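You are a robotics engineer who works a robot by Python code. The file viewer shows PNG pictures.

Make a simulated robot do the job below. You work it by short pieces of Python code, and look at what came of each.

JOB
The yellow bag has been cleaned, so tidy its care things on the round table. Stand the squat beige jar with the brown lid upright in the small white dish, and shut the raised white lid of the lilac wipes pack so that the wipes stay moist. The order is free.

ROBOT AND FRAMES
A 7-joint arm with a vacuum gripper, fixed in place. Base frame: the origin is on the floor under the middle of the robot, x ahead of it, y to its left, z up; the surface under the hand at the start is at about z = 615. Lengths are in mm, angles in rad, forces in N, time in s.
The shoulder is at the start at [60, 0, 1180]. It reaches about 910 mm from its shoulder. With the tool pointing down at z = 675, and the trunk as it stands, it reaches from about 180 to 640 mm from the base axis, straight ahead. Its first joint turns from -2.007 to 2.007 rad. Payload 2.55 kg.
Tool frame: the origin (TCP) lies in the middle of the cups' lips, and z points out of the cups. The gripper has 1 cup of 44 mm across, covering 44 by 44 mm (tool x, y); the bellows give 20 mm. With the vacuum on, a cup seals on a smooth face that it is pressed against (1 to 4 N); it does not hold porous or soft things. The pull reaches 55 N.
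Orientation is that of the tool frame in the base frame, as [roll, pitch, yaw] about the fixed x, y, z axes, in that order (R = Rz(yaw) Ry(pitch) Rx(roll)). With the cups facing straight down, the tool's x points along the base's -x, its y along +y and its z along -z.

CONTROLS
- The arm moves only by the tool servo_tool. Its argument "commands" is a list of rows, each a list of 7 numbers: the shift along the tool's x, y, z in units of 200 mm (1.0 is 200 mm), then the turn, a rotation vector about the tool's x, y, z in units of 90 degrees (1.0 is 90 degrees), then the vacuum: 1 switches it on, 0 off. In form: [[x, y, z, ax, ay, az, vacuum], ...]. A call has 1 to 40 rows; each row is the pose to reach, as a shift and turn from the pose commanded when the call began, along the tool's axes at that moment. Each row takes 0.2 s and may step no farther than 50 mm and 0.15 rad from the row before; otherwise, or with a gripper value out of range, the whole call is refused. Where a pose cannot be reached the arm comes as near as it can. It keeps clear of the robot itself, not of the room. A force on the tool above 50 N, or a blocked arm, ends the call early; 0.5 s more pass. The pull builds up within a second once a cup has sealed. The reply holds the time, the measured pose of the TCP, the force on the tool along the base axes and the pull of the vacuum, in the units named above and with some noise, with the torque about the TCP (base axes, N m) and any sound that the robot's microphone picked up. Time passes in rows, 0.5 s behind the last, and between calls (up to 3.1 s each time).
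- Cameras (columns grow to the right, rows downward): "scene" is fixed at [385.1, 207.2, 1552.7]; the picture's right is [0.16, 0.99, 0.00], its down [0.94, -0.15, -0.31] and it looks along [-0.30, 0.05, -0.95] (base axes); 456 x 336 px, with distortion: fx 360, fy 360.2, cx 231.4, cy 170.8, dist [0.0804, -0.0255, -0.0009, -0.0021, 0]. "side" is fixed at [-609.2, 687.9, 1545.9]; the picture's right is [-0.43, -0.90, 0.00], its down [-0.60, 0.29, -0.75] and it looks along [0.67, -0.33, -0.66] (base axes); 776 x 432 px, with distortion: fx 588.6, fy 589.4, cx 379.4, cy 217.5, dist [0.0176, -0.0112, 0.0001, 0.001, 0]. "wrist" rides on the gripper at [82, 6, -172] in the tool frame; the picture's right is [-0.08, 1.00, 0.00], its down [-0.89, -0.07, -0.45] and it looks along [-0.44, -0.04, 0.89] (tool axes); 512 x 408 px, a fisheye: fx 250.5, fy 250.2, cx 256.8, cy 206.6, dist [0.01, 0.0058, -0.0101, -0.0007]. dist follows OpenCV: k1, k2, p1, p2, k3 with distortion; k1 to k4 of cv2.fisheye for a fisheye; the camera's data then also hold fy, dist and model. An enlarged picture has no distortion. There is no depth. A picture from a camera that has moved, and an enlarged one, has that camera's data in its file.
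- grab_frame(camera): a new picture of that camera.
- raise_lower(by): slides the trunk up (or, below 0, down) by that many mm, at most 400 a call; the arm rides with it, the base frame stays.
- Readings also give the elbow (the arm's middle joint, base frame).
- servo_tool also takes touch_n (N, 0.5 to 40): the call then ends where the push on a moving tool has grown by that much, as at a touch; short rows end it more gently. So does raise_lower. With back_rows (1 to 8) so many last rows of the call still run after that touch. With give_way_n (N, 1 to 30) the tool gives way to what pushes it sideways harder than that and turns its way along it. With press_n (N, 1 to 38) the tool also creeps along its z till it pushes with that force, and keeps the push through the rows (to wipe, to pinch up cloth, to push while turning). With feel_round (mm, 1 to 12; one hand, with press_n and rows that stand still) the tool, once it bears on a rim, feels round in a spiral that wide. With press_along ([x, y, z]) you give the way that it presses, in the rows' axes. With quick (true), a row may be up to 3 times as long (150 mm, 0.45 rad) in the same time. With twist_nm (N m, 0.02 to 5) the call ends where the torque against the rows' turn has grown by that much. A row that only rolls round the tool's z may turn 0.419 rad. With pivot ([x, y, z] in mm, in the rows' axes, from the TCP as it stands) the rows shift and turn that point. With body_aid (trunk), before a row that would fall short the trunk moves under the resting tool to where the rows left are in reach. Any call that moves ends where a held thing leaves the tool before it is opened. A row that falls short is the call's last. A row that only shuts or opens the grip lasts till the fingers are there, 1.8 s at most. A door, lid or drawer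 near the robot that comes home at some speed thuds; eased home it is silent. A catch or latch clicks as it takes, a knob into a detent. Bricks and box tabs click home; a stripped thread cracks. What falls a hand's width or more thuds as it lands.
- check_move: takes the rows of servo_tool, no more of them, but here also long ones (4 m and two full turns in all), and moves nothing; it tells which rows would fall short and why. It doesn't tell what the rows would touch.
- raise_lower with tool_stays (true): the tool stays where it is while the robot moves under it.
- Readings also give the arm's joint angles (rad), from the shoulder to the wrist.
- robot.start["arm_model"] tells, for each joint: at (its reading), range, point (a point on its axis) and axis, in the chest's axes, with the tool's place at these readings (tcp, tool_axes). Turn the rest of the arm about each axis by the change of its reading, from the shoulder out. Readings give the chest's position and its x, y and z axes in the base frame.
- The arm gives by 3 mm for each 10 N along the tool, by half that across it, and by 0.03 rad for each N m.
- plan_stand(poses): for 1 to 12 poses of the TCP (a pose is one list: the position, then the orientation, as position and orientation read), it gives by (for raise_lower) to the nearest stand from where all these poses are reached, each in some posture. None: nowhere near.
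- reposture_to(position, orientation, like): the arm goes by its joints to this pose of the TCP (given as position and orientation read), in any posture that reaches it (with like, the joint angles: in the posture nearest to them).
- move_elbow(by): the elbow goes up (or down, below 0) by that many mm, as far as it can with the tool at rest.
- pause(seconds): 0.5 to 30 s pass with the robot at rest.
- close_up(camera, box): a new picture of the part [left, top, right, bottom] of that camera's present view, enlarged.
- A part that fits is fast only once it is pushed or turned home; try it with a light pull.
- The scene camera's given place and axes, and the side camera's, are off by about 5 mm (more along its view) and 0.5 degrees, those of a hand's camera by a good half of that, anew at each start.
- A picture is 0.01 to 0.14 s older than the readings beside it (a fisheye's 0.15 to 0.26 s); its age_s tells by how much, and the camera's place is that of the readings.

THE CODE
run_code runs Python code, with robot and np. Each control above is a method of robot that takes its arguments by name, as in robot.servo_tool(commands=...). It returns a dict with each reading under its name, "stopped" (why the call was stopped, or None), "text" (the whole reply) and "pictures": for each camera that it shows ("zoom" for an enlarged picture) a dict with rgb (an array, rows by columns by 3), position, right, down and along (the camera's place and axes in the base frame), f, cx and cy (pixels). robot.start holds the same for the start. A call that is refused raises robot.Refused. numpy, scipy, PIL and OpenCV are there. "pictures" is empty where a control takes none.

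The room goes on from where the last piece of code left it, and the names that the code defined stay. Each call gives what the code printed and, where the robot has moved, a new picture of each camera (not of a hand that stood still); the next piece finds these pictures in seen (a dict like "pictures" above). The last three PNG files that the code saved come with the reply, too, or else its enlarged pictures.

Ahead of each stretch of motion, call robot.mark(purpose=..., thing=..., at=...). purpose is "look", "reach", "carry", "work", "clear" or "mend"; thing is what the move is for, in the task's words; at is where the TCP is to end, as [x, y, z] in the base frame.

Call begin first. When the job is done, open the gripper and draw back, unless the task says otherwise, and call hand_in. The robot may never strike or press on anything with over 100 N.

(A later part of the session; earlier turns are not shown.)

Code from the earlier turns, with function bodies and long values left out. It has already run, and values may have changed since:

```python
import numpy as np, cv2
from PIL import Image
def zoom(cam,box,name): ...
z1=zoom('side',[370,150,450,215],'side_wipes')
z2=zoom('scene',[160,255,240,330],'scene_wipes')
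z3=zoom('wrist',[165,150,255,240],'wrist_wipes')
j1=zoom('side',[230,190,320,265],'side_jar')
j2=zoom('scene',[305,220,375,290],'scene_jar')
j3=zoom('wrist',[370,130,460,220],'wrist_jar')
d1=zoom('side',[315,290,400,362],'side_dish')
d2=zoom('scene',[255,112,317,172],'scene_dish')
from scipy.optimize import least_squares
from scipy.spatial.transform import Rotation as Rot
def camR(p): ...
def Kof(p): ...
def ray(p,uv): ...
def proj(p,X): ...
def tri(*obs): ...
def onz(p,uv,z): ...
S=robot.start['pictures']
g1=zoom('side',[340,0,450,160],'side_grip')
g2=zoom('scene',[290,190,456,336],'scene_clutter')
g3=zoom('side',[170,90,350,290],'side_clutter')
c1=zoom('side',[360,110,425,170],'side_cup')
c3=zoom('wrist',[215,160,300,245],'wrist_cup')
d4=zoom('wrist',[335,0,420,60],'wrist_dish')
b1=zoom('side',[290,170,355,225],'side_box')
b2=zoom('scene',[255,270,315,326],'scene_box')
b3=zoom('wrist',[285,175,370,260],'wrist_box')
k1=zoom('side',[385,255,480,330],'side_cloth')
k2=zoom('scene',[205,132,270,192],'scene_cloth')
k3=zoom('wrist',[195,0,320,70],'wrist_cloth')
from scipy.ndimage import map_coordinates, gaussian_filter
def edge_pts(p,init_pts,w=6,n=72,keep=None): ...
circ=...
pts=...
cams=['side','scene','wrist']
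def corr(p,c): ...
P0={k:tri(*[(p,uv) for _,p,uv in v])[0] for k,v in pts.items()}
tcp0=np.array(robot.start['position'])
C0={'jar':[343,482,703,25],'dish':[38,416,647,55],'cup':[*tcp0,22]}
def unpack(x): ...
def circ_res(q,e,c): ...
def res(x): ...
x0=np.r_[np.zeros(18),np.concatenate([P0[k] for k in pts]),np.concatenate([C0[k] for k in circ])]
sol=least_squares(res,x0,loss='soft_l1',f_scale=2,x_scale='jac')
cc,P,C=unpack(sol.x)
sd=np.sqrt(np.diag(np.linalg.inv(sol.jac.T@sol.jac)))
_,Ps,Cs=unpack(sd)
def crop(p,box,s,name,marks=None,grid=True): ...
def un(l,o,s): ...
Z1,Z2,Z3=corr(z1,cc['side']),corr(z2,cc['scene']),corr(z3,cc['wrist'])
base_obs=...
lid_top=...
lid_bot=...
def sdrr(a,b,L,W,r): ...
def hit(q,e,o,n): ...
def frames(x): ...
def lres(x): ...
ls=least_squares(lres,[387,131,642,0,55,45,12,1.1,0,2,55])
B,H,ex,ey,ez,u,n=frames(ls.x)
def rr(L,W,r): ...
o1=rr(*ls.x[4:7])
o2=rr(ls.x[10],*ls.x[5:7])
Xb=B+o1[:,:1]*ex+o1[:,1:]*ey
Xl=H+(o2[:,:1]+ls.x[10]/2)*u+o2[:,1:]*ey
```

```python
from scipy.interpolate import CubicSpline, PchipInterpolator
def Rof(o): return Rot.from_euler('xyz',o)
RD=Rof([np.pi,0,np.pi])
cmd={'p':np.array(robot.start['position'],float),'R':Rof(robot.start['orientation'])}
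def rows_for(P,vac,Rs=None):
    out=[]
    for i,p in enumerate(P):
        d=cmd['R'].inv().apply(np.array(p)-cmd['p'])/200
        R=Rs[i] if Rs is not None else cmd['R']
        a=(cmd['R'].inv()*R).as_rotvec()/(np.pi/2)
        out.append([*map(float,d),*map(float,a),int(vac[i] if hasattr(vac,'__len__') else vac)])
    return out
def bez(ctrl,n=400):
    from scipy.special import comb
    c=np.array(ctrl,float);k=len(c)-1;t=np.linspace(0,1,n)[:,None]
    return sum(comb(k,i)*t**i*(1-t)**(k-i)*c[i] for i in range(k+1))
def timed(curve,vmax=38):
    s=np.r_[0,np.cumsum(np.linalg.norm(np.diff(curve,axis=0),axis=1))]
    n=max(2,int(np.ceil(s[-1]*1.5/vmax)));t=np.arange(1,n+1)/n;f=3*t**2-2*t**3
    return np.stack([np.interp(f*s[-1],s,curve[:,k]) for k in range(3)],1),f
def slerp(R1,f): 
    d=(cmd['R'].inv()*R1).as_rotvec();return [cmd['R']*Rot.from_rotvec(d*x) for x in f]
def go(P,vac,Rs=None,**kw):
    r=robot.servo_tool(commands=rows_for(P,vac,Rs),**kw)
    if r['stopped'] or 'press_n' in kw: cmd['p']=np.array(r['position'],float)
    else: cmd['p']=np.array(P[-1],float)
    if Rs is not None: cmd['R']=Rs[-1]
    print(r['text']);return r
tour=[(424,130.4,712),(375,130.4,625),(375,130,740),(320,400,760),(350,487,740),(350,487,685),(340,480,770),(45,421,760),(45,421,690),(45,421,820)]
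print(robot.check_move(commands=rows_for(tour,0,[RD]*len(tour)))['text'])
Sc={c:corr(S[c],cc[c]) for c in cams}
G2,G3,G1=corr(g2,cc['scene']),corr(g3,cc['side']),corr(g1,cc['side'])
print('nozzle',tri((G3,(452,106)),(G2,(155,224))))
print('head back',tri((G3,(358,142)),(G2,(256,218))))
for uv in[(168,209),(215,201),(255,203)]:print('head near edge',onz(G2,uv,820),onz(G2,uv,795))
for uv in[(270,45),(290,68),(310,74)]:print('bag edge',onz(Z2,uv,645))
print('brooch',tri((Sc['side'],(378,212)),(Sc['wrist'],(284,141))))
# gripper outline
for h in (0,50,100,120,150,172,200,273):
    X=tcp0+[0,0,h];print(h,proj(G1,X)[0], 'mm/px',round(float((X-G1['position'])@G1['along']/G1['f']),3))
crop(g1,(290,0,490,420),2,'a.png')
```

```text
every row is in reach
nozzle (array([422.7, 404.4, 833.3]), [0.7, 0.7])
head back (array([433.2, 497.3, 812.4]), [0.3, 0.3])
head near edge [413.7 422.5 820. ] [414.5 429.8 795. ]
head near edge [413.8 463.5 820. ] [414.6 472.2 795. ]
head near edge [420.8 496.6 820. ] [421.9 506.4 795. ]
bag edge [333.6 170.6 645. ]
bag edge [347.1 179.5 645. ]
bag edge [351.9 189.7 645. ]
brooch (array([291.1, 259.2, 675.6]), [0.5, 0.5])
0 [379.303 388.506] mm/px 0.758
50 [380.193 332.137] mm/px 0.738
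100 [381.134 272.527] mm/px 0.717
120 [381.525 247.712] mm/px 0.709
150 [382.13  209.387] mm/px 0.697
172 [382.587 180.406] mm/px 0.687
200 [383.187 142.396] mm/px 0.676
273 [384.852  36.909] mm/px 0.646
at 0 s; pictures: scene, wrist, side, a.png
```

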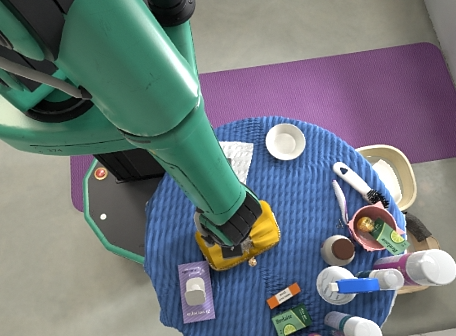

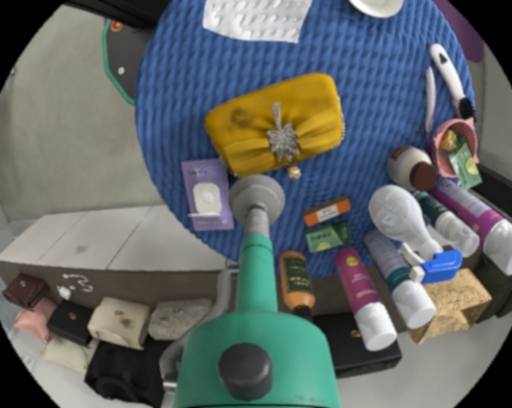

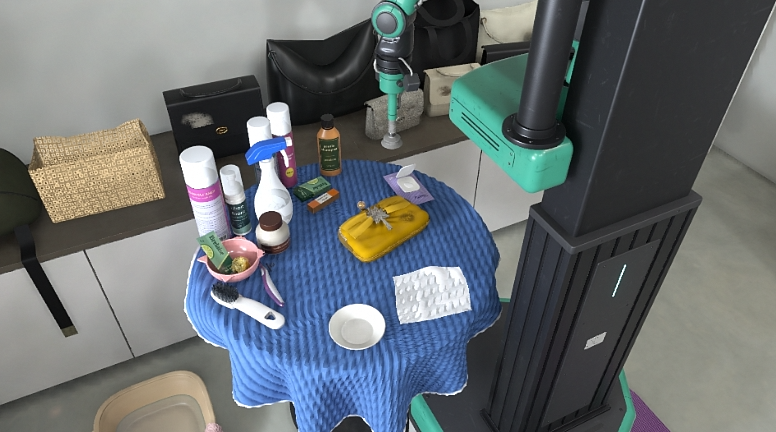

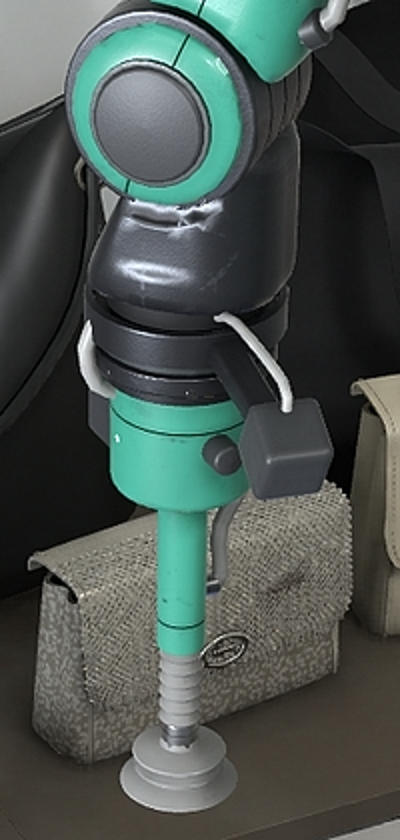

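```python
pre=np.array([421,130.4,700.])
robot.mark(purpose='reach',thing='raised white lid of the lilac wipes pack',at=pre.tolist())
Pp,f=timed(bez([cmd['p'],(385,150,820),(432,130.4,755),pre]))
r=go(Pp,0,slerp(RD,f))
z1b=zoom('side',[365,130,455,215],'side_wipes')
z3b=zoom('wrist',[190,90,320,250],'wrist_wipes')
```

```text
time: 2.8
position: [421.7, 131.4, 702.3]
orientation: [-3.139, 0.001, 3.141]
contact_force: [-0.3, -0.3, 0.2]
torque: [0.01, -0.01, -0.04]
pull: 0.0
joint angles: [-0.346, 0.77, 0.702, 1.417, -0.005, 0.251, 0.349]
elbow: [313.5, 91.9, 1274.7]
joints allow a turn about the tool's z of: [2.618, -3.316]
trunk travel left (down, up): [-732.0, 258.0]
chest position: [0.5, 2.9, 1180.7]
chest axes: [[1.0, 0.0, -0.001], [0.0, 1.0, -0.0017], [0.001, 0.0017, 1.0]]
side_wipes {'position': array([-609.2,  687.9, 1545.9]), 'right': array([-0.435, -0.9  ,  0.   ]), 'down': array([-0.597,  0.288, -0.749]), 'along': array([ 0.674, -0.326, -0.663]), 'f': 3024.8, 'cx': 230.9, 'cy': 448.7, 'age_s': 0.091, 'rgb': (436, 776, 3)}
wrist_wipes {'position': array([339.6, 137.2, 874.1]), 'right': array([ 0.08 ,  0.997, -0.002]), 'down': array([ 0.892, -0.071,  0.447]), 'along': array([ 0.445, -0.037, -0.895]), 'f': 737.4, 'cx': 261.9, 'cy': 379.6, 'age_s': 0.199, 'rgb': (512, 512, 3)}
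at 3 s; pictures: scene, wrist, side, side_wipes.png, wrist_wipes.png
```

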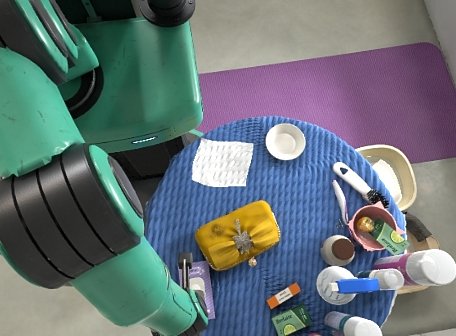

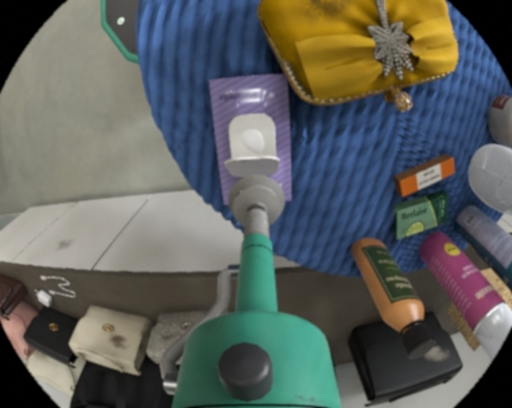

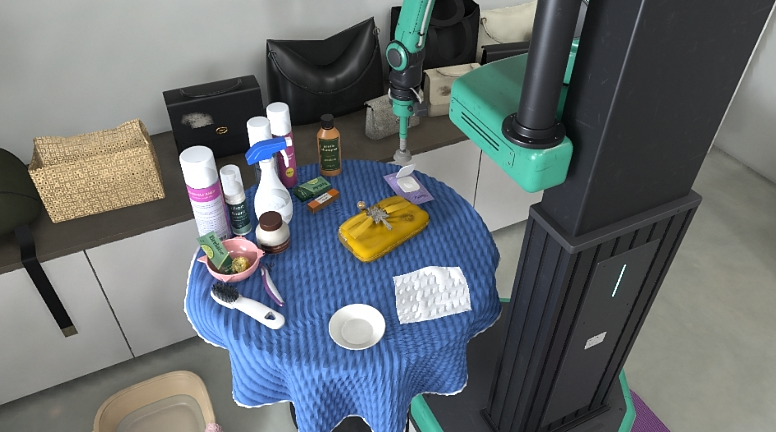

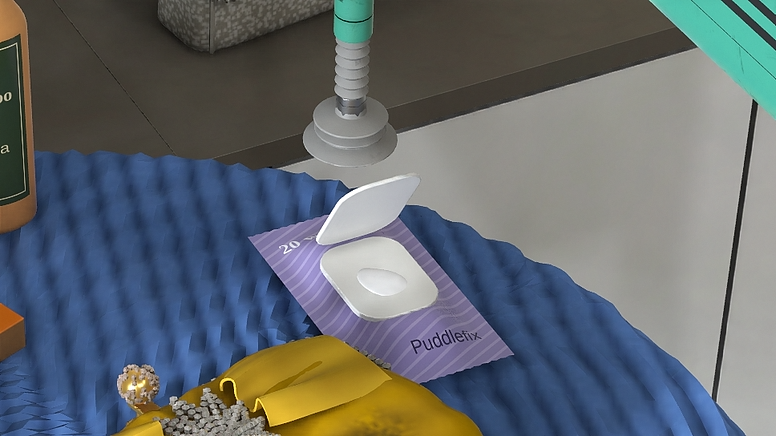

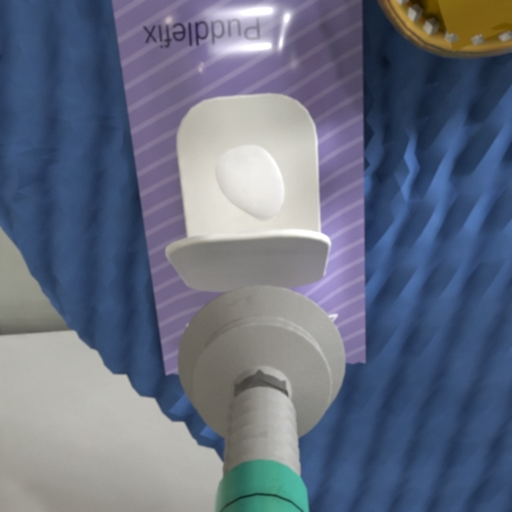

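```python
def corrw(p):
    # wrist correction carried along with the camera's axes
    Rrel=camR(p)@np.linalg.inv(camR(S['wrist']))
    return corr(p,np.r_[Rrel@cc['wrist'][:3],Rrel@cc['wrist'][3:]])
g=robot.grab_frame(camera='wrist');print(g['text'])
def ring(c,r,n=48):
    t=np.linspace(0,2*np.pi,n,endpoint=False);return np.c_[c[0]+r*np.cos(t),c[1]+r*np.sin(t),np.full(n,c[2])]
for q,box,s,nm in((corr(z1b,cc['side']),(240,80,520,390),2,'a.png'),(corrw(z3b),(130,70,390,450),2,'b.png')):
    crop(q,box,s,nm,[((255,0,0),proj(q,Xb)),((0,160,0),proj(q,Xl)),((0,0,255),proj(q,ring(r['position'],22)))])
```

```text
taken
at 3 s; pictures: a.png, b.png
```

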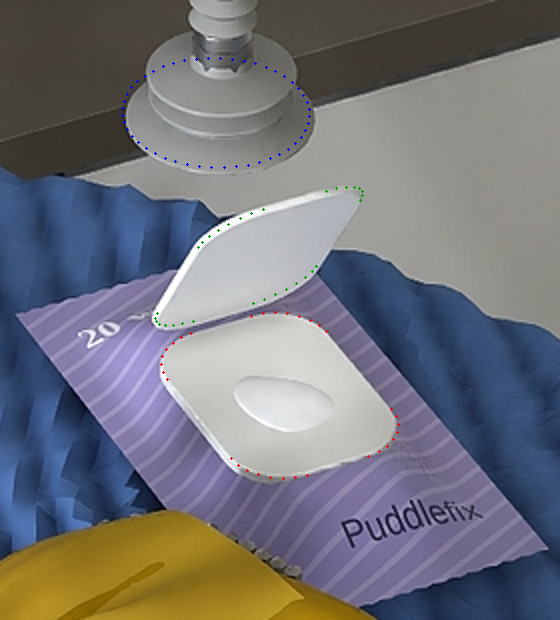

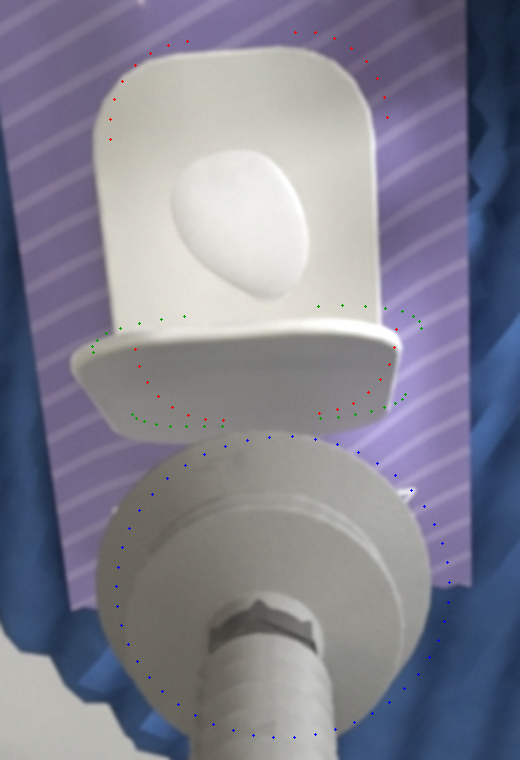

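```python
print(g.keys())
for p in (S['wrist'],z3b,seen['wrist'],g['pictures']['wrist']):print(p['position'],p['right'],p['along'])
for i in range(3):
    p=robot.grab_frame(camera='wrist')['pictures']['wrist'];print(p['position'],p['right'],p['along'])
z3c=zoom('wrist',[185,60,325,240],'wrist_wipes')
b3c=zoom('wrist',[380,140,470,250],'wrist_box')
c1c=zoom('side',[370,125,435,185],'side_cup')
```

```text
dict_keys(['stopped', 'text', 'taken', 'pictures'])
[ 220.9  228.9 1015.3] [ 0.079  0.997 -0.001] [ 0.446 -0.036 -0.894]
[339.6 137.2 874.1] [ 0.08   0.997 -0.002] [ 0.445 -0.037 -0.895]
[339.6 137.2 874.1] [ 0.08   0.997 -0.002] [ 0.445 -0.037 -0.895]
[339.6 137.2 874.1] [ 0.08   0.997 -0.002] [ 0.445 -0.037 -0.895]
[339.6 137.2 874.1] [ 0.08   0.997 -0.002] [ 0.445 -0.037 -0.895]
[339.6 137.2 874.1] [ 0.08   0.997 -0.002] [ 0.445 -0.037 -0.895]
[339.6 137.2 874.1] [ 0.08   0.997 -0.002] [ 0.445 -0.037 -0.895]
wrist_wipes {'position': array([339.6, 137.2, 874.1]), 'right': array([ 0.08 ,  0.997, -0.002]), 'down': array([ 0.892, -0.071,  0.447]), 'along': array([ 0.445, -0.037, -0.895]), 'f': 624.2, 'cx': 261.3, 'cy': 425.6, 'age_s': 0.199, 'rgb': (512, 512, 3)}
wrist_box {'position': array([339.6, 137.2, 874.1]), 'right': array([ 0.08 ,  0.997, -0.002]), 'down': array([ 0.892, -0.071,  0.447]), 'along': array([ 0.445, -0.037, -0.895]), 'f': 806.8, 'cx': -431.5, 'cy': 309.0, 'age_s': 0.199, 'rgb': (512, 512, 3)}
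side_cup {'position': array([-609.2,  687.9, 1545.9]), 'right': array([-0.435, -0.9  ,  0.   ]), 'down': array([-0.597,  0.288, -0.749]), 'along': array([ 0.674, -0.326, -0.663]), 'f': 4286.8, 'cx': 220.0, 'cy': 672.2, 'age_s': 0.091, 'rgb': (436, 776, 3)}
at 3 s; pictures: wrist_wipes.png, wrist_box.png, side_cup.png
```

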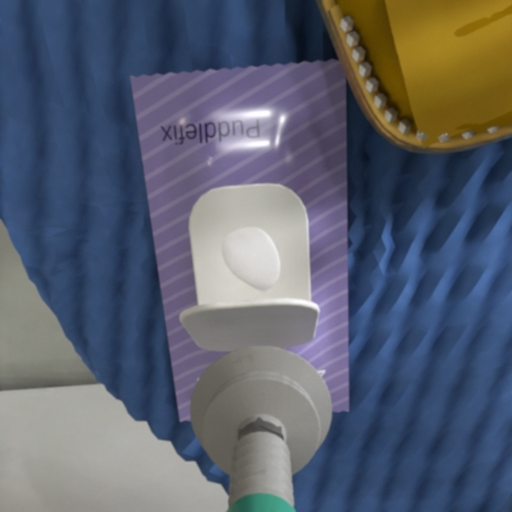

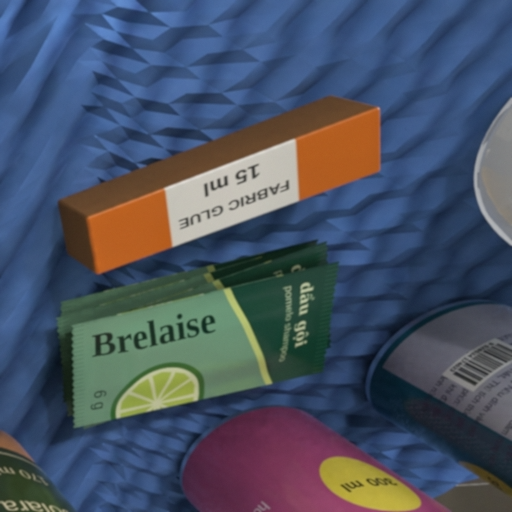

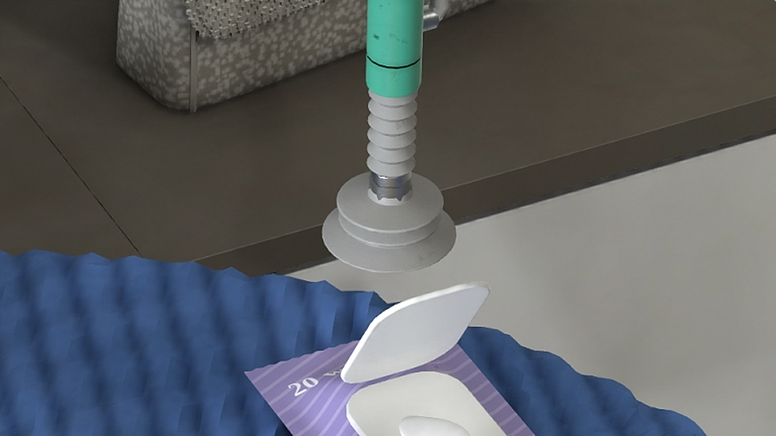

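```python
r_pre=r
y=130.0
robot.mark(purpose='work',thing='white lid of the lilac wipes pack',at=[376,y,638])
arc=bez([cmd['p'],(402,y,686),(377,y,664),(376,y,649)])
s=np.r_[0,np.cumsum(np.linalg.norm(np.diff(arc,axis=0),axis=1))]
Pa=np.stack([np.interp(np.linspace(0,s[-1],16)[1:],s,arc[:,k]) for k in range(3)],1)
Pd=np.array([(376,y,z) for z in np.arange(646.5,620,-1.6)])
r=go(np.r_[Pa,Pd],0,touch_n=10)
z1d=zoom('side',[370,145,450,215],'side_wipes')
z3d=zoom('wrist',[170,110,340,290],'wrist_wipes')
```

```text
time: 9.6
position: [376.4, 130.2, 623.6]
orientation: [-3.139, 0.001, 3.141]
contact_force: [-0.7, -0.4, 6.0]
torque: [0.02, 0.0, -0.03]
pull: 0.0
joint angles: [-0.389, 0.963, 0.768, 1.323, -0.012, 0.086, 0.403]
elbow: [315.2, 104.1, 1209.4]
joints allow a turn about the tool's z of: [5.411, -3.316]
trunk travel left (down, up): [-732.0, 258.0]
chest position: [0.2, 1.6, 1180.7]
chest axes: [[1.0, 0.0, -0.0005], [0.0, 1.0, -0.0016], [0.0005, 0.0016, 1.0]]
heard: click
side_wipes {'position': array([-609.2,  687.9, 1545.9]), 'right': array([-0.435, -0.9  ,  0.   ]), 'down': array([-0.597,  0.288, -0.749]), 'along': array([ 0.674, -0.326, -0.663]), 'f': 3669.4, 'cx': 197.4, 'cy': 451.3, 'age_s': 0.077, 'rgb': (436, 776, 3)}
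wrist_wipes {'position': array([294.4, 136. , 797.5]), 'right': array([ 0.08 ,  0.997, -0.002]), 'down': array([ 0.892, -0.071,  0.447]), 'along': array([ 0.445, -0.037, -0.895]), 'f': 653.0, 'cx': 261.3, 'cy': 276.2, 'age_s': 0.218, 'rgb': (512, 512, 3)}
at 10 s; pictures: scene, wrist, side, side_wipes.png, wrist_wipes.png
```

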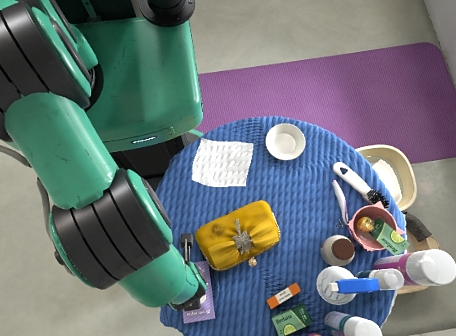

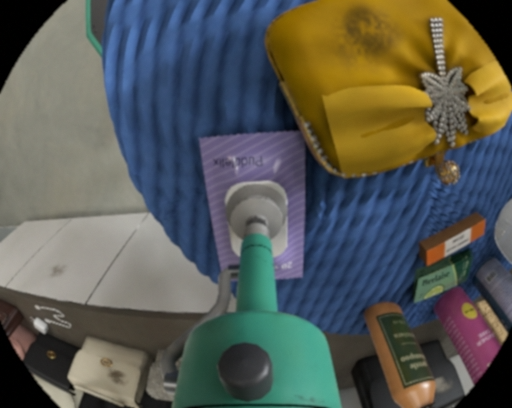

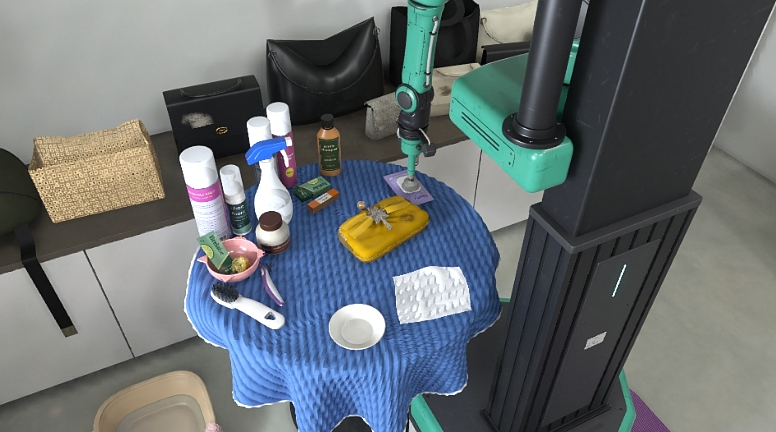

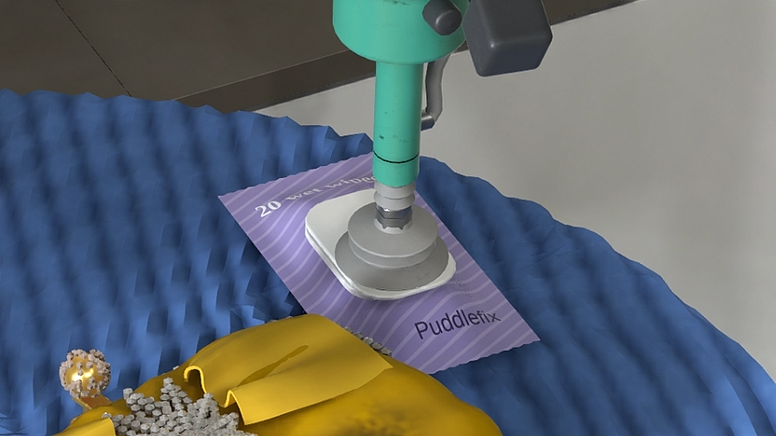

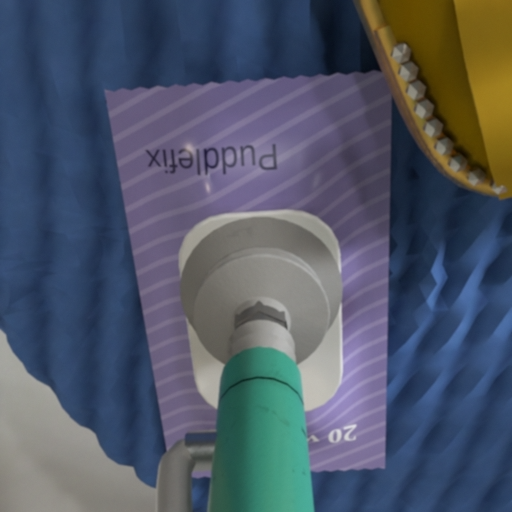

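```python
up=np.array([374,138,690.])
robot.mark(purpose='clear',thing='white lid of the lilac wipes pack',at=up.tolist())
Pp,f=timed(bez([cmd['p'],(376,130,660),(376,130,675),up]),26)
r=go(Pp,0)
z1e=zoom('side',[370,145,450,215],'side_wipes')
z3e=zoom('wrist',[180,90,330,250],'wrist_wipes')
```

```text
time: 11.1
position: [373.2, 136.7, 690.6]
orientation: [-3.137, -0.001, 3.141]
contact_force: [1.0, -0.7, -0.2]
torque: [0.02, -0.05, -0.01]
pull: 0.0
joint angles: [-0.412, 0.724, 0.773, 1.508, -0.012, 0.136, 0.424]
elbow: [300.5, 103.9, 1273.9]
joints allow a turn about the tool's z of: [2.618, -3.316]
trunk travel left (down, up): [-732.0, 258.0]
chest position: [0.6, 1.9, 1180.7]
chest axes: [[1.0, 0.0, -0.0009], [0.0, 1.0, -0.0018], [0.0009, 0.0018, 1.0]]
side_wipes {'position': array([-609.2,  687.9, 1545.9]), 'right': array([-0.435, -0.9  ,  0.   ]), 'down': array([-0.597,  0.288, -0.749]), 'along': array([ 0.674, -0.326, -0.663]), 'f': 3669.4, 'cx': 197.4, 'cy': 451.3, 'age_s': 0.074, 'rgb': (436, 776, 3)}
wrist_wipes {'position': array([292.5, 145.9, 863.8]), 'right': array([ 0.079,  0.997, -0.002]), 'down': array([ 0.892, -0.069,  0.446]), 'along': array([ 0.444, -0.037, -0.895]), 'f': 731.4, 'cx': 262.2, 'cy': 379.5, 'age_s': 0.215, 'rgb': (512, 512, 3)}
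at 11 s; pictures: scene, wrist, side, side_wipes.png, wrist_wipes.png
```

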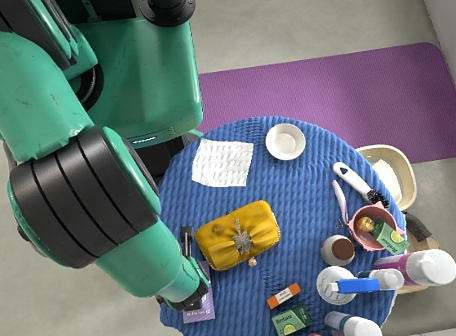

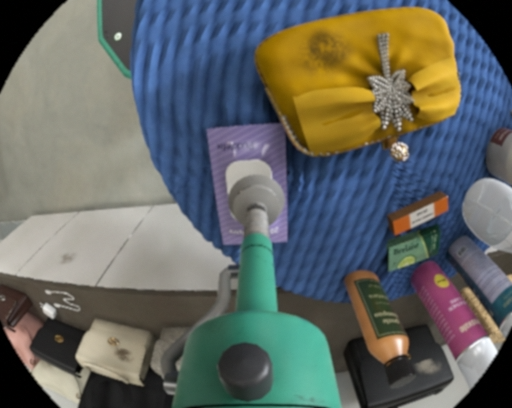

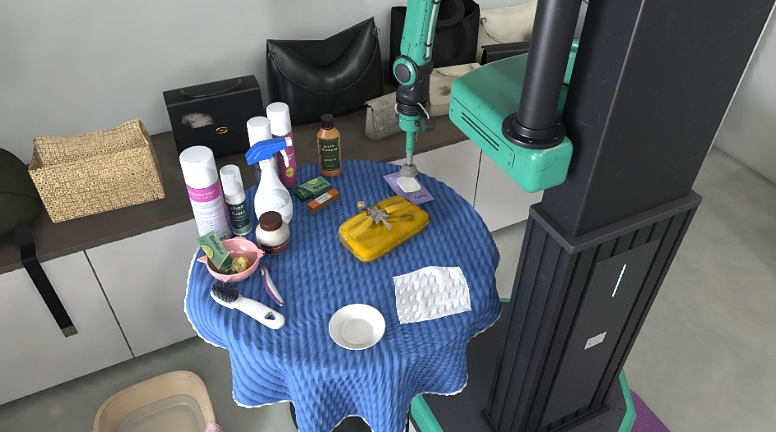

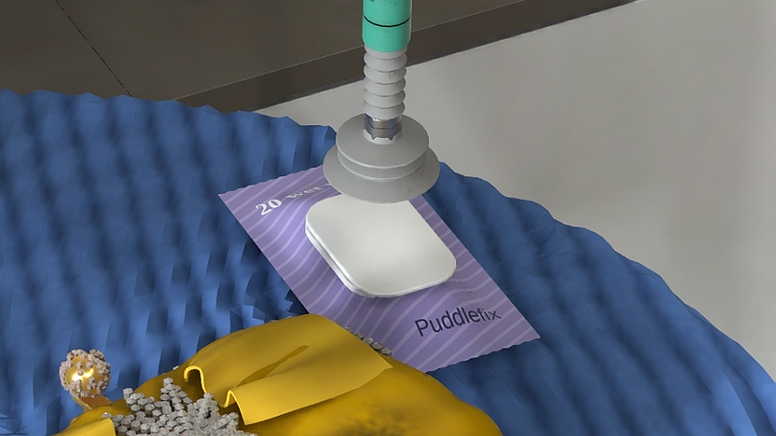

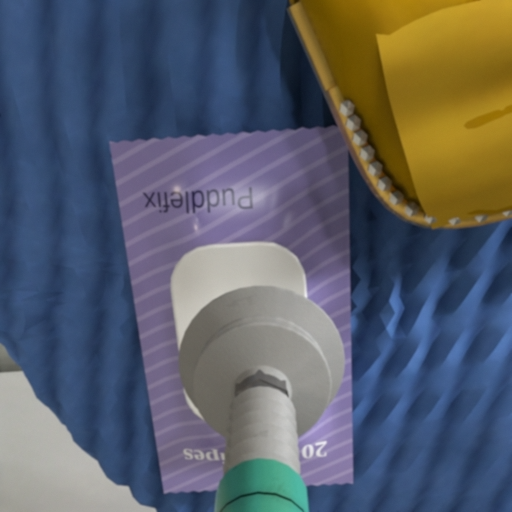

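```python
RJ=Rot.from_euler('z',np.radians(58))*RD
above=np.array([350,486.5,728.])
Pp,f=timed(bez([cmd['p'],(360,200,760),(300,440,775),above]),40)
Rs=slerp(RJ,f)
rw=rows_for(Pp,0,Rs)
print(Pp.round(0),np.abs(np.diff(np.array(rw)[:,5])).max()*np.pi/2)
ck=robot.check_move(commands=rw)['text'];print(ck)
if 'every row is in reach' in ck:
    robot.mark(purpose='reach',thing='squat beige jar with the brown lid',at=above.tolist())
    r=go(Pp,0,Rs)
    j1b=zoom('side',[235,180,310,260],'side_jar')
    j3b=zoom('wrist',[195,110,320,245],'wrist_jar')
    z2b=zoom('scene',[160,255,240,330],'scene_wipes')
```

```text
[[373. 141. 693.]
 [371. 151. 702.]
 [367. 168. 713.]
 [362. 192. 725.]
 [355. 221. 735.]
 [349. 254. 743.]
 [342. 290. 750.]
 [337. 327. 754.]
 [333. 363. 755.]
 [331. 398. 754.]
 [331. 429. 750.]
 [335. 455. 745.]
 [341. 474. 737.]
 [347. 484. 731.]
 [350. 486. 728.]] 0.101079127583648
every row is in reach
time: 14.4
position: [348.7, 484.5, 729.7]
orientation: [3.141, 0.004, -2.134]
contact_force: [-0.5, -0.8, -0.3]
torque: [0.01, 0.0, -0.01]
pull: 0.1
joint angles: [-1.031, 1.26, 0.288, 0.777, 0.002, 0.81, 0.021]
elbow: [216.5, 263.6, 1196.6]
joints allow a turn about the tool's z of: [2.967, -2.967]
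trunk travel left (down, up): [-732.0, 258.0]
chest position: [-0.3, 3.2, 1179.5]
chest axes: [[1.0, 0.0, -0.0006], [0.0, 1.0, -0.0032], [0.0006, 0.0032, 1.0]]
side_jar {'position': array([-609.2,  687.9, 1545.9]), 'right': array([-0.435, -0.9  ,  0.   ]), 'down': array([-0.597,  0.288, -0.749]), 'along': array([ 0.674, -0.326, -0.663]), 'f': 3214.1, 'cx': 971.3, 'cy': 204.3, 'age_s': 0.1, 'rgb': (436, 776, 3)}
wrist_jar {'position': array([300.6, 420.3, 903.7]), 'right': array([-0.801,  0.598,  0.001]), 'down': array([0.535, 0.716, 0.448]), 'along': array([ 0.267,  0.359, -0.894]), 'f': 894.0, 'cx': 253.0, 'cy': 370.8, 'age_s': 0.208, 'rgb': (512, 512, 3)}
scene_wipes {'position': array([ 385.1,  207.2, 1552.7]), 'right': array([0.159, 0.987, 0.   ]), 'down': array([ 0.939, -0.151, -0.309]), 'along': array([-0.305,  0.049, -0.951]), 'f': 1635.7, 'cx': 369.3, 'cy': -379.8, 'age_s': 0.096, 'rgb': (334, 456, 3)}
at 14 s; pictures: scene, wrist, side, side_jar.png, wrist_jar.png, scene_wipes.png
```

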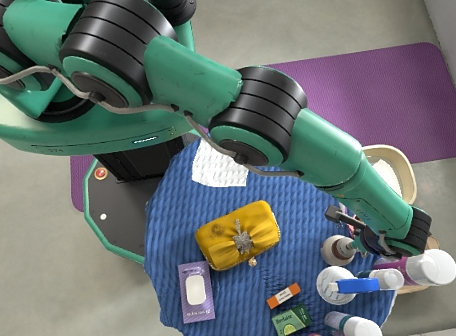

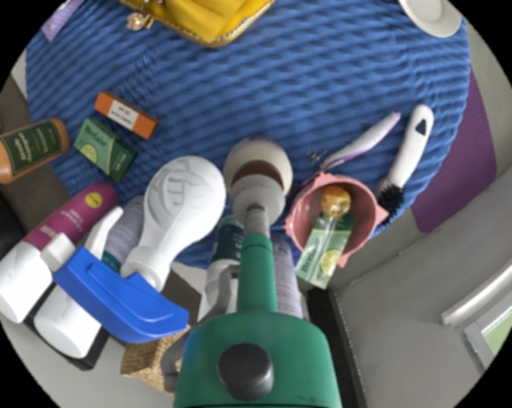

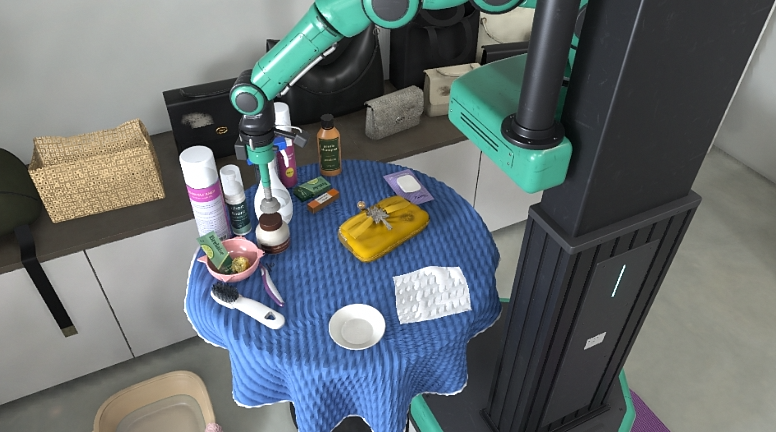

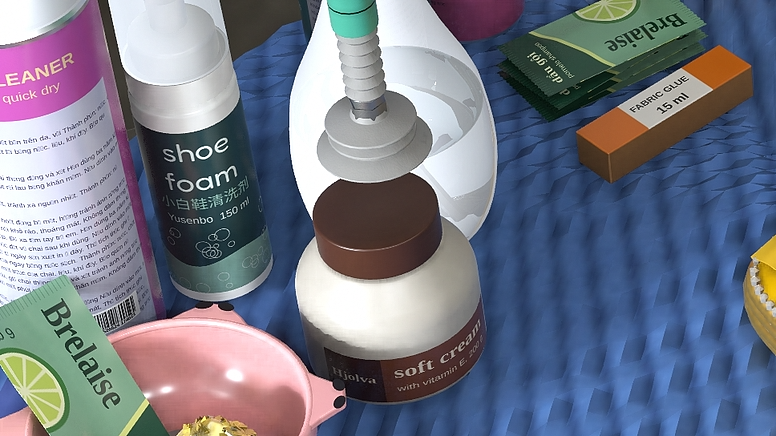

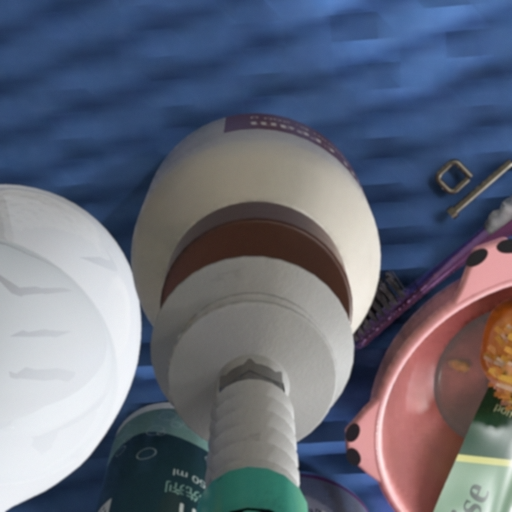

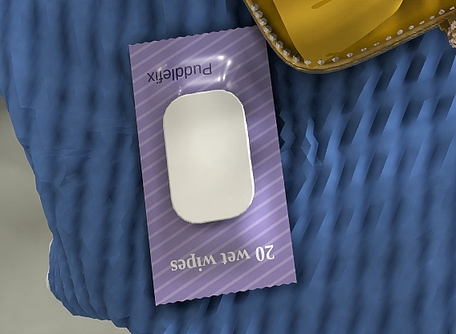

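```python
j2b=zoom('scene',[310,218,378,282],'scene_jar')
J1,J2,J3=corr(j1b,cc['side']),corr(j2b,cc['scene']),corrw(j3b)
e_cs=edge_pts(j1b,[(316,143),(322,127),(333,170),(374,182),(415,168),(432,138),(425,121)],3,keep=lambda q:q[1]>128)
e_cw=edge_pts(j3b,[(151,348),(180,285),(252,256),(325,285),(354,348),(343,390),(165,395),(310,432),(198,433)],3,keep=lambda q:q[1]<385)
e_jw=edge_pts(j3b,[(161,300),(188,248),(255,218),(322,248),(350,305),(255,390),(190,365),(320,365)],4,keep=lambda q:q[1]<295)
def rs(x):
    cup=[*x[:3],22.3];jar=[*x[3:6],x[6]]
    return np.r_[circ_res(J1,e_cs,cup),circ_res(J3,e_cw,cup),circ_res(corr(j1,cc['side']),circ['jar'][0][2],jar),circ_res(J3,e_jw,jar)]
s2=least_squares(rs,[350,486,728,350,487,698,24.5],loss='soft_l1',f_scale=.5);print(s2.x,s2.fun.std(),'jar-cup',s2.x[3:6]-s2.x[:3])
x=s2.x
for q,box,s,nm in((J1,(270,70,500,420),2,'a.png'),(J3,(120,100,400,450),2,'b.png'),(J2,(80,40,380,300),3,'c.png')):
    crop(q,box,s,nm,[((255,0,0),proj(q,ring(x[:3],22.3))),((0,255,0),proj(q,ring(x[3:6],x[6]))),((255,255,0),proj(q,ring([x[3],x[4],618],37)))])
```

```text
scene_jar {'position': array([ 385.1,  207.2, 1552.7]), 'right': array([0.159, 0.987, 0.   ]), 'down': array([ 0.939, -0.151, -0.309]), 'along': array([-0.305,  0.049, -0.951]), 'f': 1895.5, 'cx': -359.2, 'cy': -246.0, 'age_s': 0.096, 'rgb': (334, 456, 3)}
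[349.868 483.906 729.808 351.249 487.299 697.146  23.992] 1.0500170407953104 jar-cup [  1.381   3.393 -32.661]
at 14 s; pictures: a.png, b.png, c.png
```

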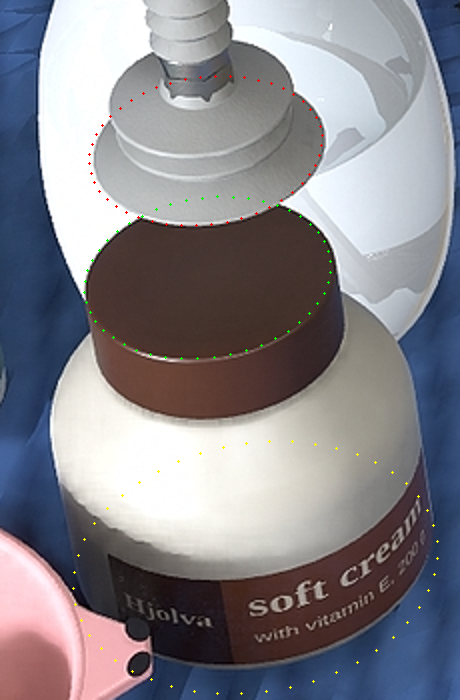

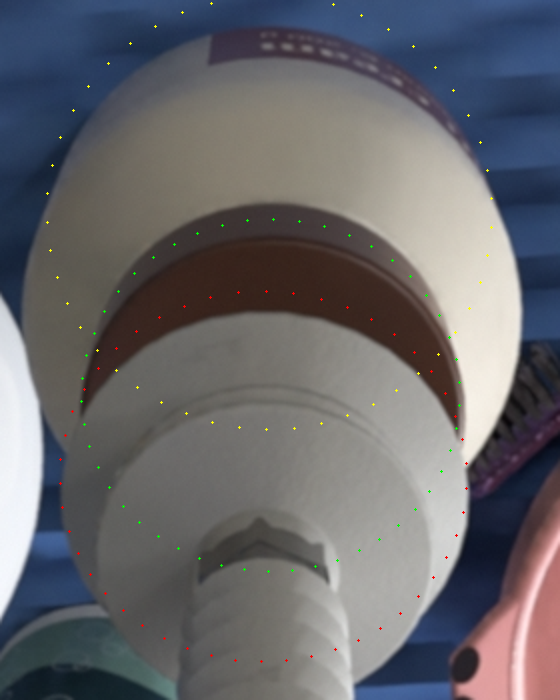

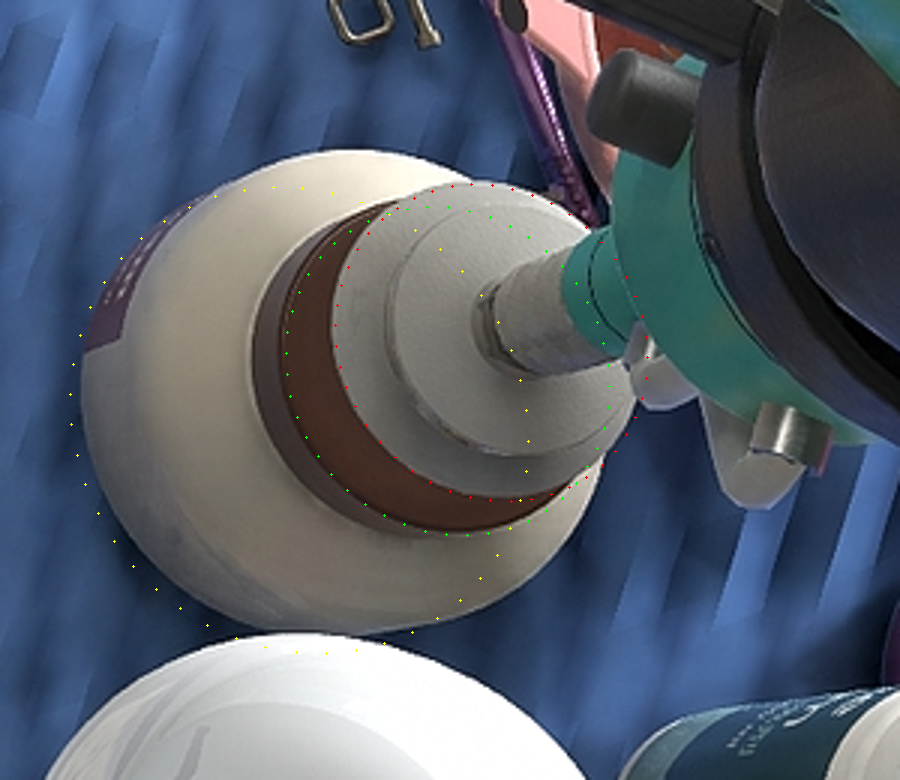

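```python
e_cc=edge_pts(j2b,un([(332,320),(365,228),(480,181),(570,210),(370,435),(490,499),(590,465),(630,400)],(80,40),3),3,keep=lambda q:q[0]<270)
def rs(x):
    cup=[*x[:3],22.3];jar=[*x[3:6],x[6]]
    a=corr(J3,np.r_[x[7:10],0,0,0]);b=corr(J2,np.r_[x[10:13],0,0,0]);b0=corr(corr(j2,cc['scene']),np.r_[x[10:13],0,0,0])
    return np.r_[circ_res(J1,e_cs,cup),circ_res(a,e_cw,cup),circ_res(b,e_cc,cup),circ_res(corr(j1,cc['side']),circ['jar'][0][2],jar),circ_res(a,e_jw,jar),circ_res(b0,circ['jar'][1][2],jar),x[7:13]*.2]
s3=least_squares(rs,[350,486,728,350,487,698,24.5,0,0,0,0,0,0],loss='soft_l1',f_scale=.5);print(s3.x,s3.fun.std(),'jar-cup',s3.x[3:6]-s3.x[:3])
D1,D2=corr(d1,cc['side']),corr(d2,cc['scene'])
fl1=np.array([(291,250),(300,213),(330,183),(385,171),(440,183),(475,215),(484,250),(470,290),(430,320),(385,328),(335,317),(302,287)],float)
fl2=np.array([(160,175),(178,132),(220,117),(262,135),(281,175),(268,215),(222,235),(178,218)],float)
s4=least_squares(lambda c:np.r_[circ_res(D1,fl1,c),circ_res(D2,fl2,c)],[45,421,622,30]);print('dish floor',s4.x,s4.fun.std(),'rim',C['dish'])
d5=zoom('wrist',[390,0,475,55],'wrist_dish')
j5=zoom('side',[245,200,300,260],'side_jar2')
```

```text
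[349.776 483.27  729.64  350.884 486.787 697.153  24.424  -1.211  -2.295  -1.281   0.466   1.306  -4.585] 0.36092811067258496 jar-cup [  1.109   3.516 -32.486]
dish floor [ 44.982 420.789 629.179  30.769] 0.5406537299523756 rim [ 44.653 421.025 644.921  53.745]
wrist_dish {'position': array([300.6, 420.3, 903.7]), 'right': array([-0.801,  0.598,  0.001]), 'down': array([0.535, 0.716, 0.448]), 'along': array([ 0.267,  0.359, -0.894]), 'f': 349.8, 'cx': -238.4, 'cy': 750.0, 'age_s': 0.208, 'rgb': (512, 512, 3)}
side_jar2 {'position': array([-609.2,  687.9, 1545.9]), 'right': array([-0.435, -0.9  ,  0.   ]), 'down': array([-0.597,  0.288, -0.749]), 'along': array([ 0.674, -0.326, -0.663]), 'f': 4286.8, 'cx': 1166.5, 'cy': 127.0, 'age_s': 0.1, 'rgb': (436, 776, 3)}
at 14 s; pictures: wrist_dish.png, side_jar2.png
```

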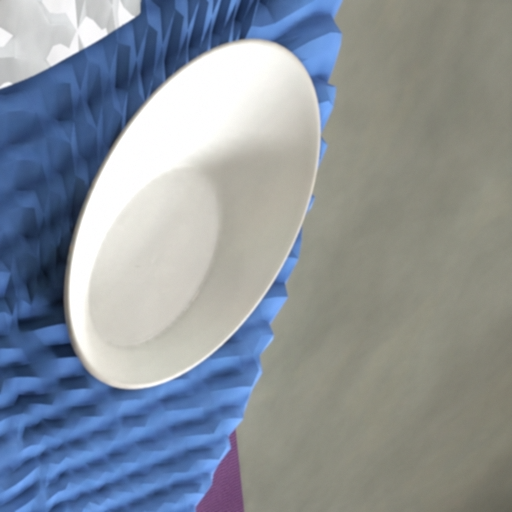

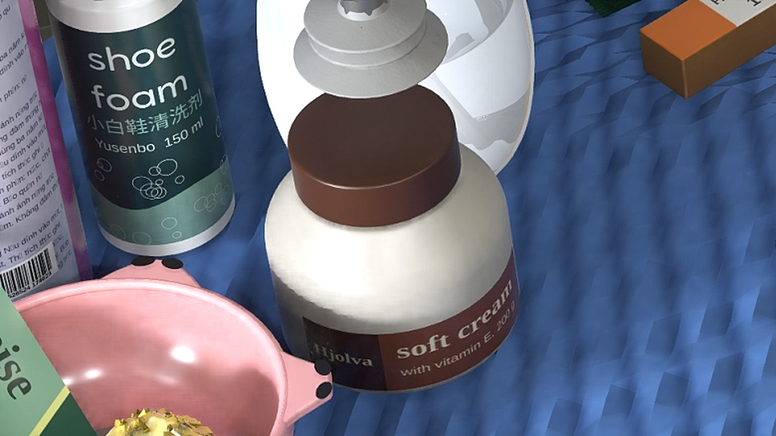

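```python
gx,gy=351.0,489.3
robot.mark(purpose='reach',thing='squat beige jar with the brown lid',at=[gx,gy,687])
Pp=np.array([(350.4,487.6,724),(350.8,488.8,715),(gx,gy,706),(gx,gy,699),(gx,gy,694),(gx,gy,690),(gx,gy,687),(gx,gy,685.5),(gx,gy,685.5),(gx,gy,685.5)])
r=go(Pp,[0,0,0,0,0,1,1,1,1,1])
j1c=zoom('side',[235,180,310,260],'side_jar')
j3c=zoom('wrist',[180,120,335,280],'wrist_jar')
j2c=zoom('scene',[310,218,378,282],'scene_jar')
```

```text
time: 16.5
position: [350.9, 488.7, 694.3]
orientation: [-3.138, 0.001, -2.129]
contact_force: [-0.1, -0.4, 7.4]
mean force: [-0.53, -1.08, 8.43]
torque: [-0.06, 0.01, -0.02]
pull: 55.7
joint angles: [-1.033, 1.456, 0.213, 0.625, 0.0, 0.845, 0.021]
elbow: [215.7, 265.0, 1146.7]
joints allow a turn about the tool's z of: [2.967, -2.967]
trunk travel left (down, up): [-732.0, 258.0]
chest position: [-0.9, 0.2, 1181.3]
chest axes: [[1.0, 0.0, 0.0016], [0.0, 1.0, 0.0005], [-0.0016, -0.0005, 1.0]]
side_jar {'position': array([-609.2,  687.9, 1545.9]), 'right': array([-0.435, -0.9  ,  0.   ]), 'down': array([-0.597,  0.288, -0.749]), 'along': array([ 0.674, -0.326, -0.663]), 'f': 3214.1, 'cx': 971.3, 'cy': 204.3, 'age_s': 0.073, 'rgb': (436, 776, 3)}
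wrist_jar {'position': array([302.7, 422.3, 865.4]), 'right': array([-0.805,  0.593, -0.002]), 'down': array([0.529, 0.721, 0.448]), 'along': array([ 0.267,  0.36 , -0.894]), 'f': 747.9, 'cx': 253.3, 'cy': 278.6, 'age_s': 0.214, 'rgb': (512, 512, 3)}
scene_jar {'position': array([ 385.1,  207.2, 1552.7]), 'right': array([0.159, 0.987, 0.   ]), 'down': array([ 0.939, -0.151, -0.309]), 'along': array([-0.305,  0.049, -0.951]), 'f': 1895.5, 'cx': -359.2, 'cy': -246.0, 'age_s': 0.068, 'rgb': (334, 456, 3)}
at 17 s; pictures: scene, wrist, side, side_jar.png, wrist_jar.png, scene_jar.png
```

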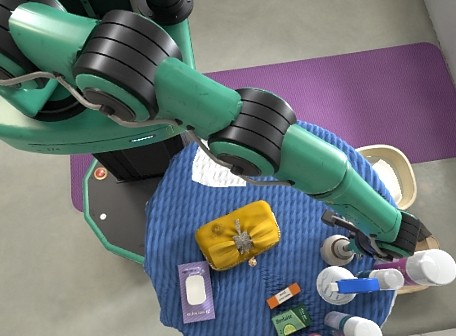

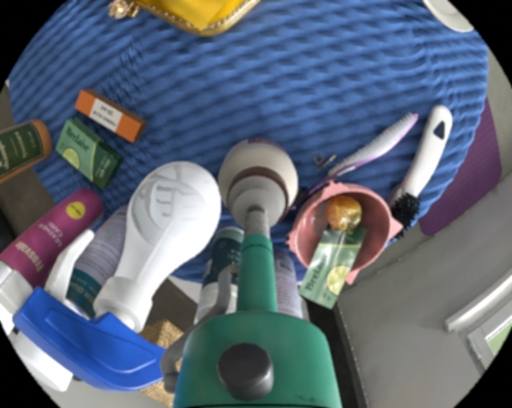

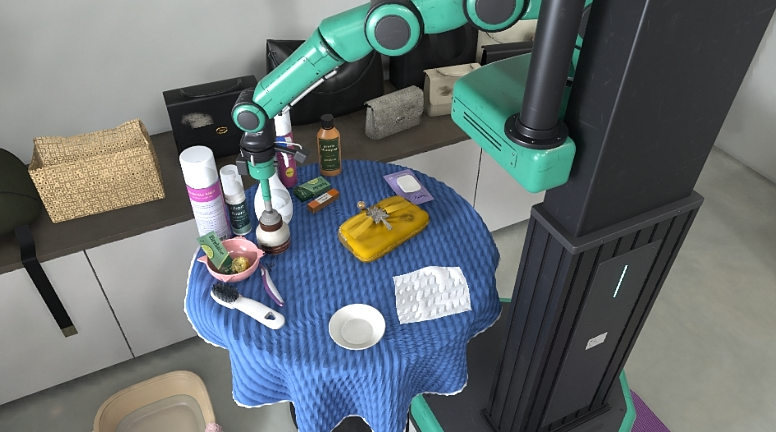

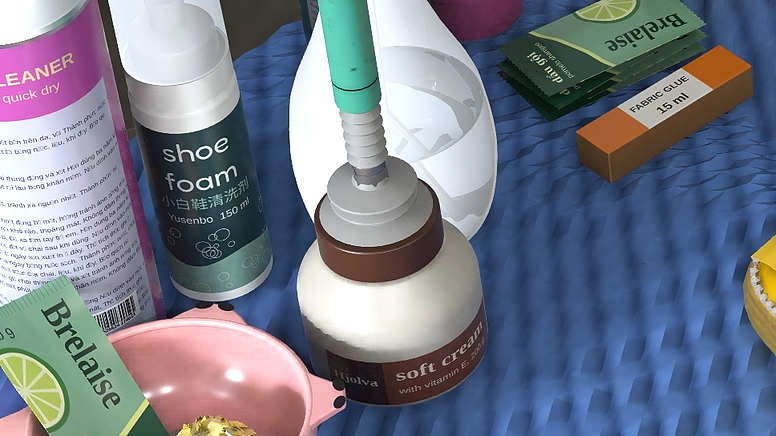

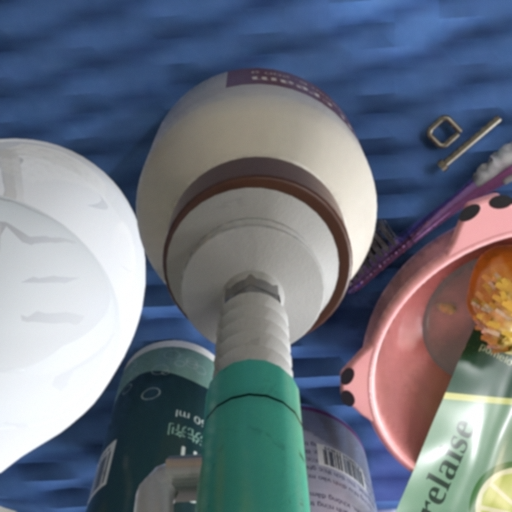

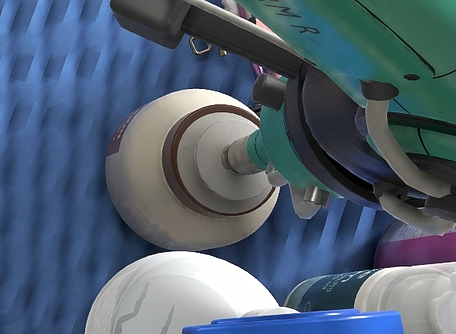

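```python
over=np.array([45,422.5,735.])
Pp,f=timed(bez([cmd['p'],(351,489.3,790),(345,484,800),(200,440,800),(48,422.5,790),over]),32)
print(Pp.round(0))
ck=robot.check_move(commands=rows_for(Pp,1))['text'];print(ck)
if 'every row is in reach' in ck:
    robot.mark(purpose='carry',thing='squat beige jar with the brown lid, to the small white dish',at=over.tolist())
    r=go(np.r_[Pp,Pp[-1:]],1)
    d1b=zoom('side',[305,255,400,360],'side_dish')
    d3b=zoom('wrist',[175,85,340,260],'wrist_dish')
    d2b=zoom('scene',[250,100,330,175],'scene_dish')
```

```text
[[351. 489. 689.]
 [351. 489. 698.]
 [351. 489. 713.]
 [349. 488. 732.]
 [343. 486. 754.]
 [326. 481. 773.]
 [301. 474. 784.]
 [272. 466. 789.]
 [241. 459. 791.]
 [210. 452. 791.]
 [179. 445. 789.]
 [149. 439. 786.]
 [121. 434. 781.]
 [ 96. 430. 775.]
 [ 75. 426. 767.]
 [ 59. 424. 757.]
 [ 49. 423. 747.]
 [ 45. 423. 738.]
 [ 45. 422. 735.]]
every row is in reach
time: 21.4
position: [44.2, 423.2, 737.0]
orientation: [3.141, 0.002, -2.13]
contact_force: [-0.3, -0.5, -0.9]
torque: [-0.01, -0.02, -0.04]
pull: 54.7
joint angles: [-1.604, 0.757, 0.628, 1.363, 0.0, 0.394, 0.592]
elbow: [50.4, 269.9, 1286.4]
joints allow a turn about the tool's z of: [2.269, -3.491]
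trunk travel left (down, up): [-732.0, 258.0]
chest position: [-1.2, 0.5, 1179.8]
chest axes: [[1.0, 0.0, 0.0006], [0.0, 1.0, -0.0005], [-0.0006, 0.0005, 1.0]]
side_dish {'position': array([-609.2,  687.9, 1545.9]), 'right': array([-0.435, -0.9  ,  0.   ]), 'down': array([-0.597,  0.288, -0.749]), 'along': array([ 0.674, -0.326, -0.663]), 'f': 2450.1, 'cx': 499.9, 'cy': -155.9, 'age_s': 0.087, 'rgb': (436, 776, 3)}
wrist_dish {'position': array([ -3.2, 355.9, 908.5]), 'right': array([-0.804,  0.595,  0.001]), 'down': array([0.533, 0.72 , 0.445]), 'along': array([ 0.264,  0.358, -0.896]), 'f': 662.2, 'cx': 253.6, 'cy': 363.0, 'age_s': 0.195, 'rgb': (512, 512, 3)}
scene_dish {'position': array([ 385.1,  207.2, 1552.7]), 'right': array([0.159, 0.987, 0.   ]), 'down': array([ 0.939, -0.151, -0.309]), 'along': array([-0.305,  0.049, -0.951]), 'f': 1609.1, 'cx': -33.1, 'cy': 315.0, 'age_s': 0.082, 'rgb': (334, 456, 3)}
at 21 s; pictures: scene, wrist, side, side_dish.png, wrist_dish.png, scene_dish.png
```

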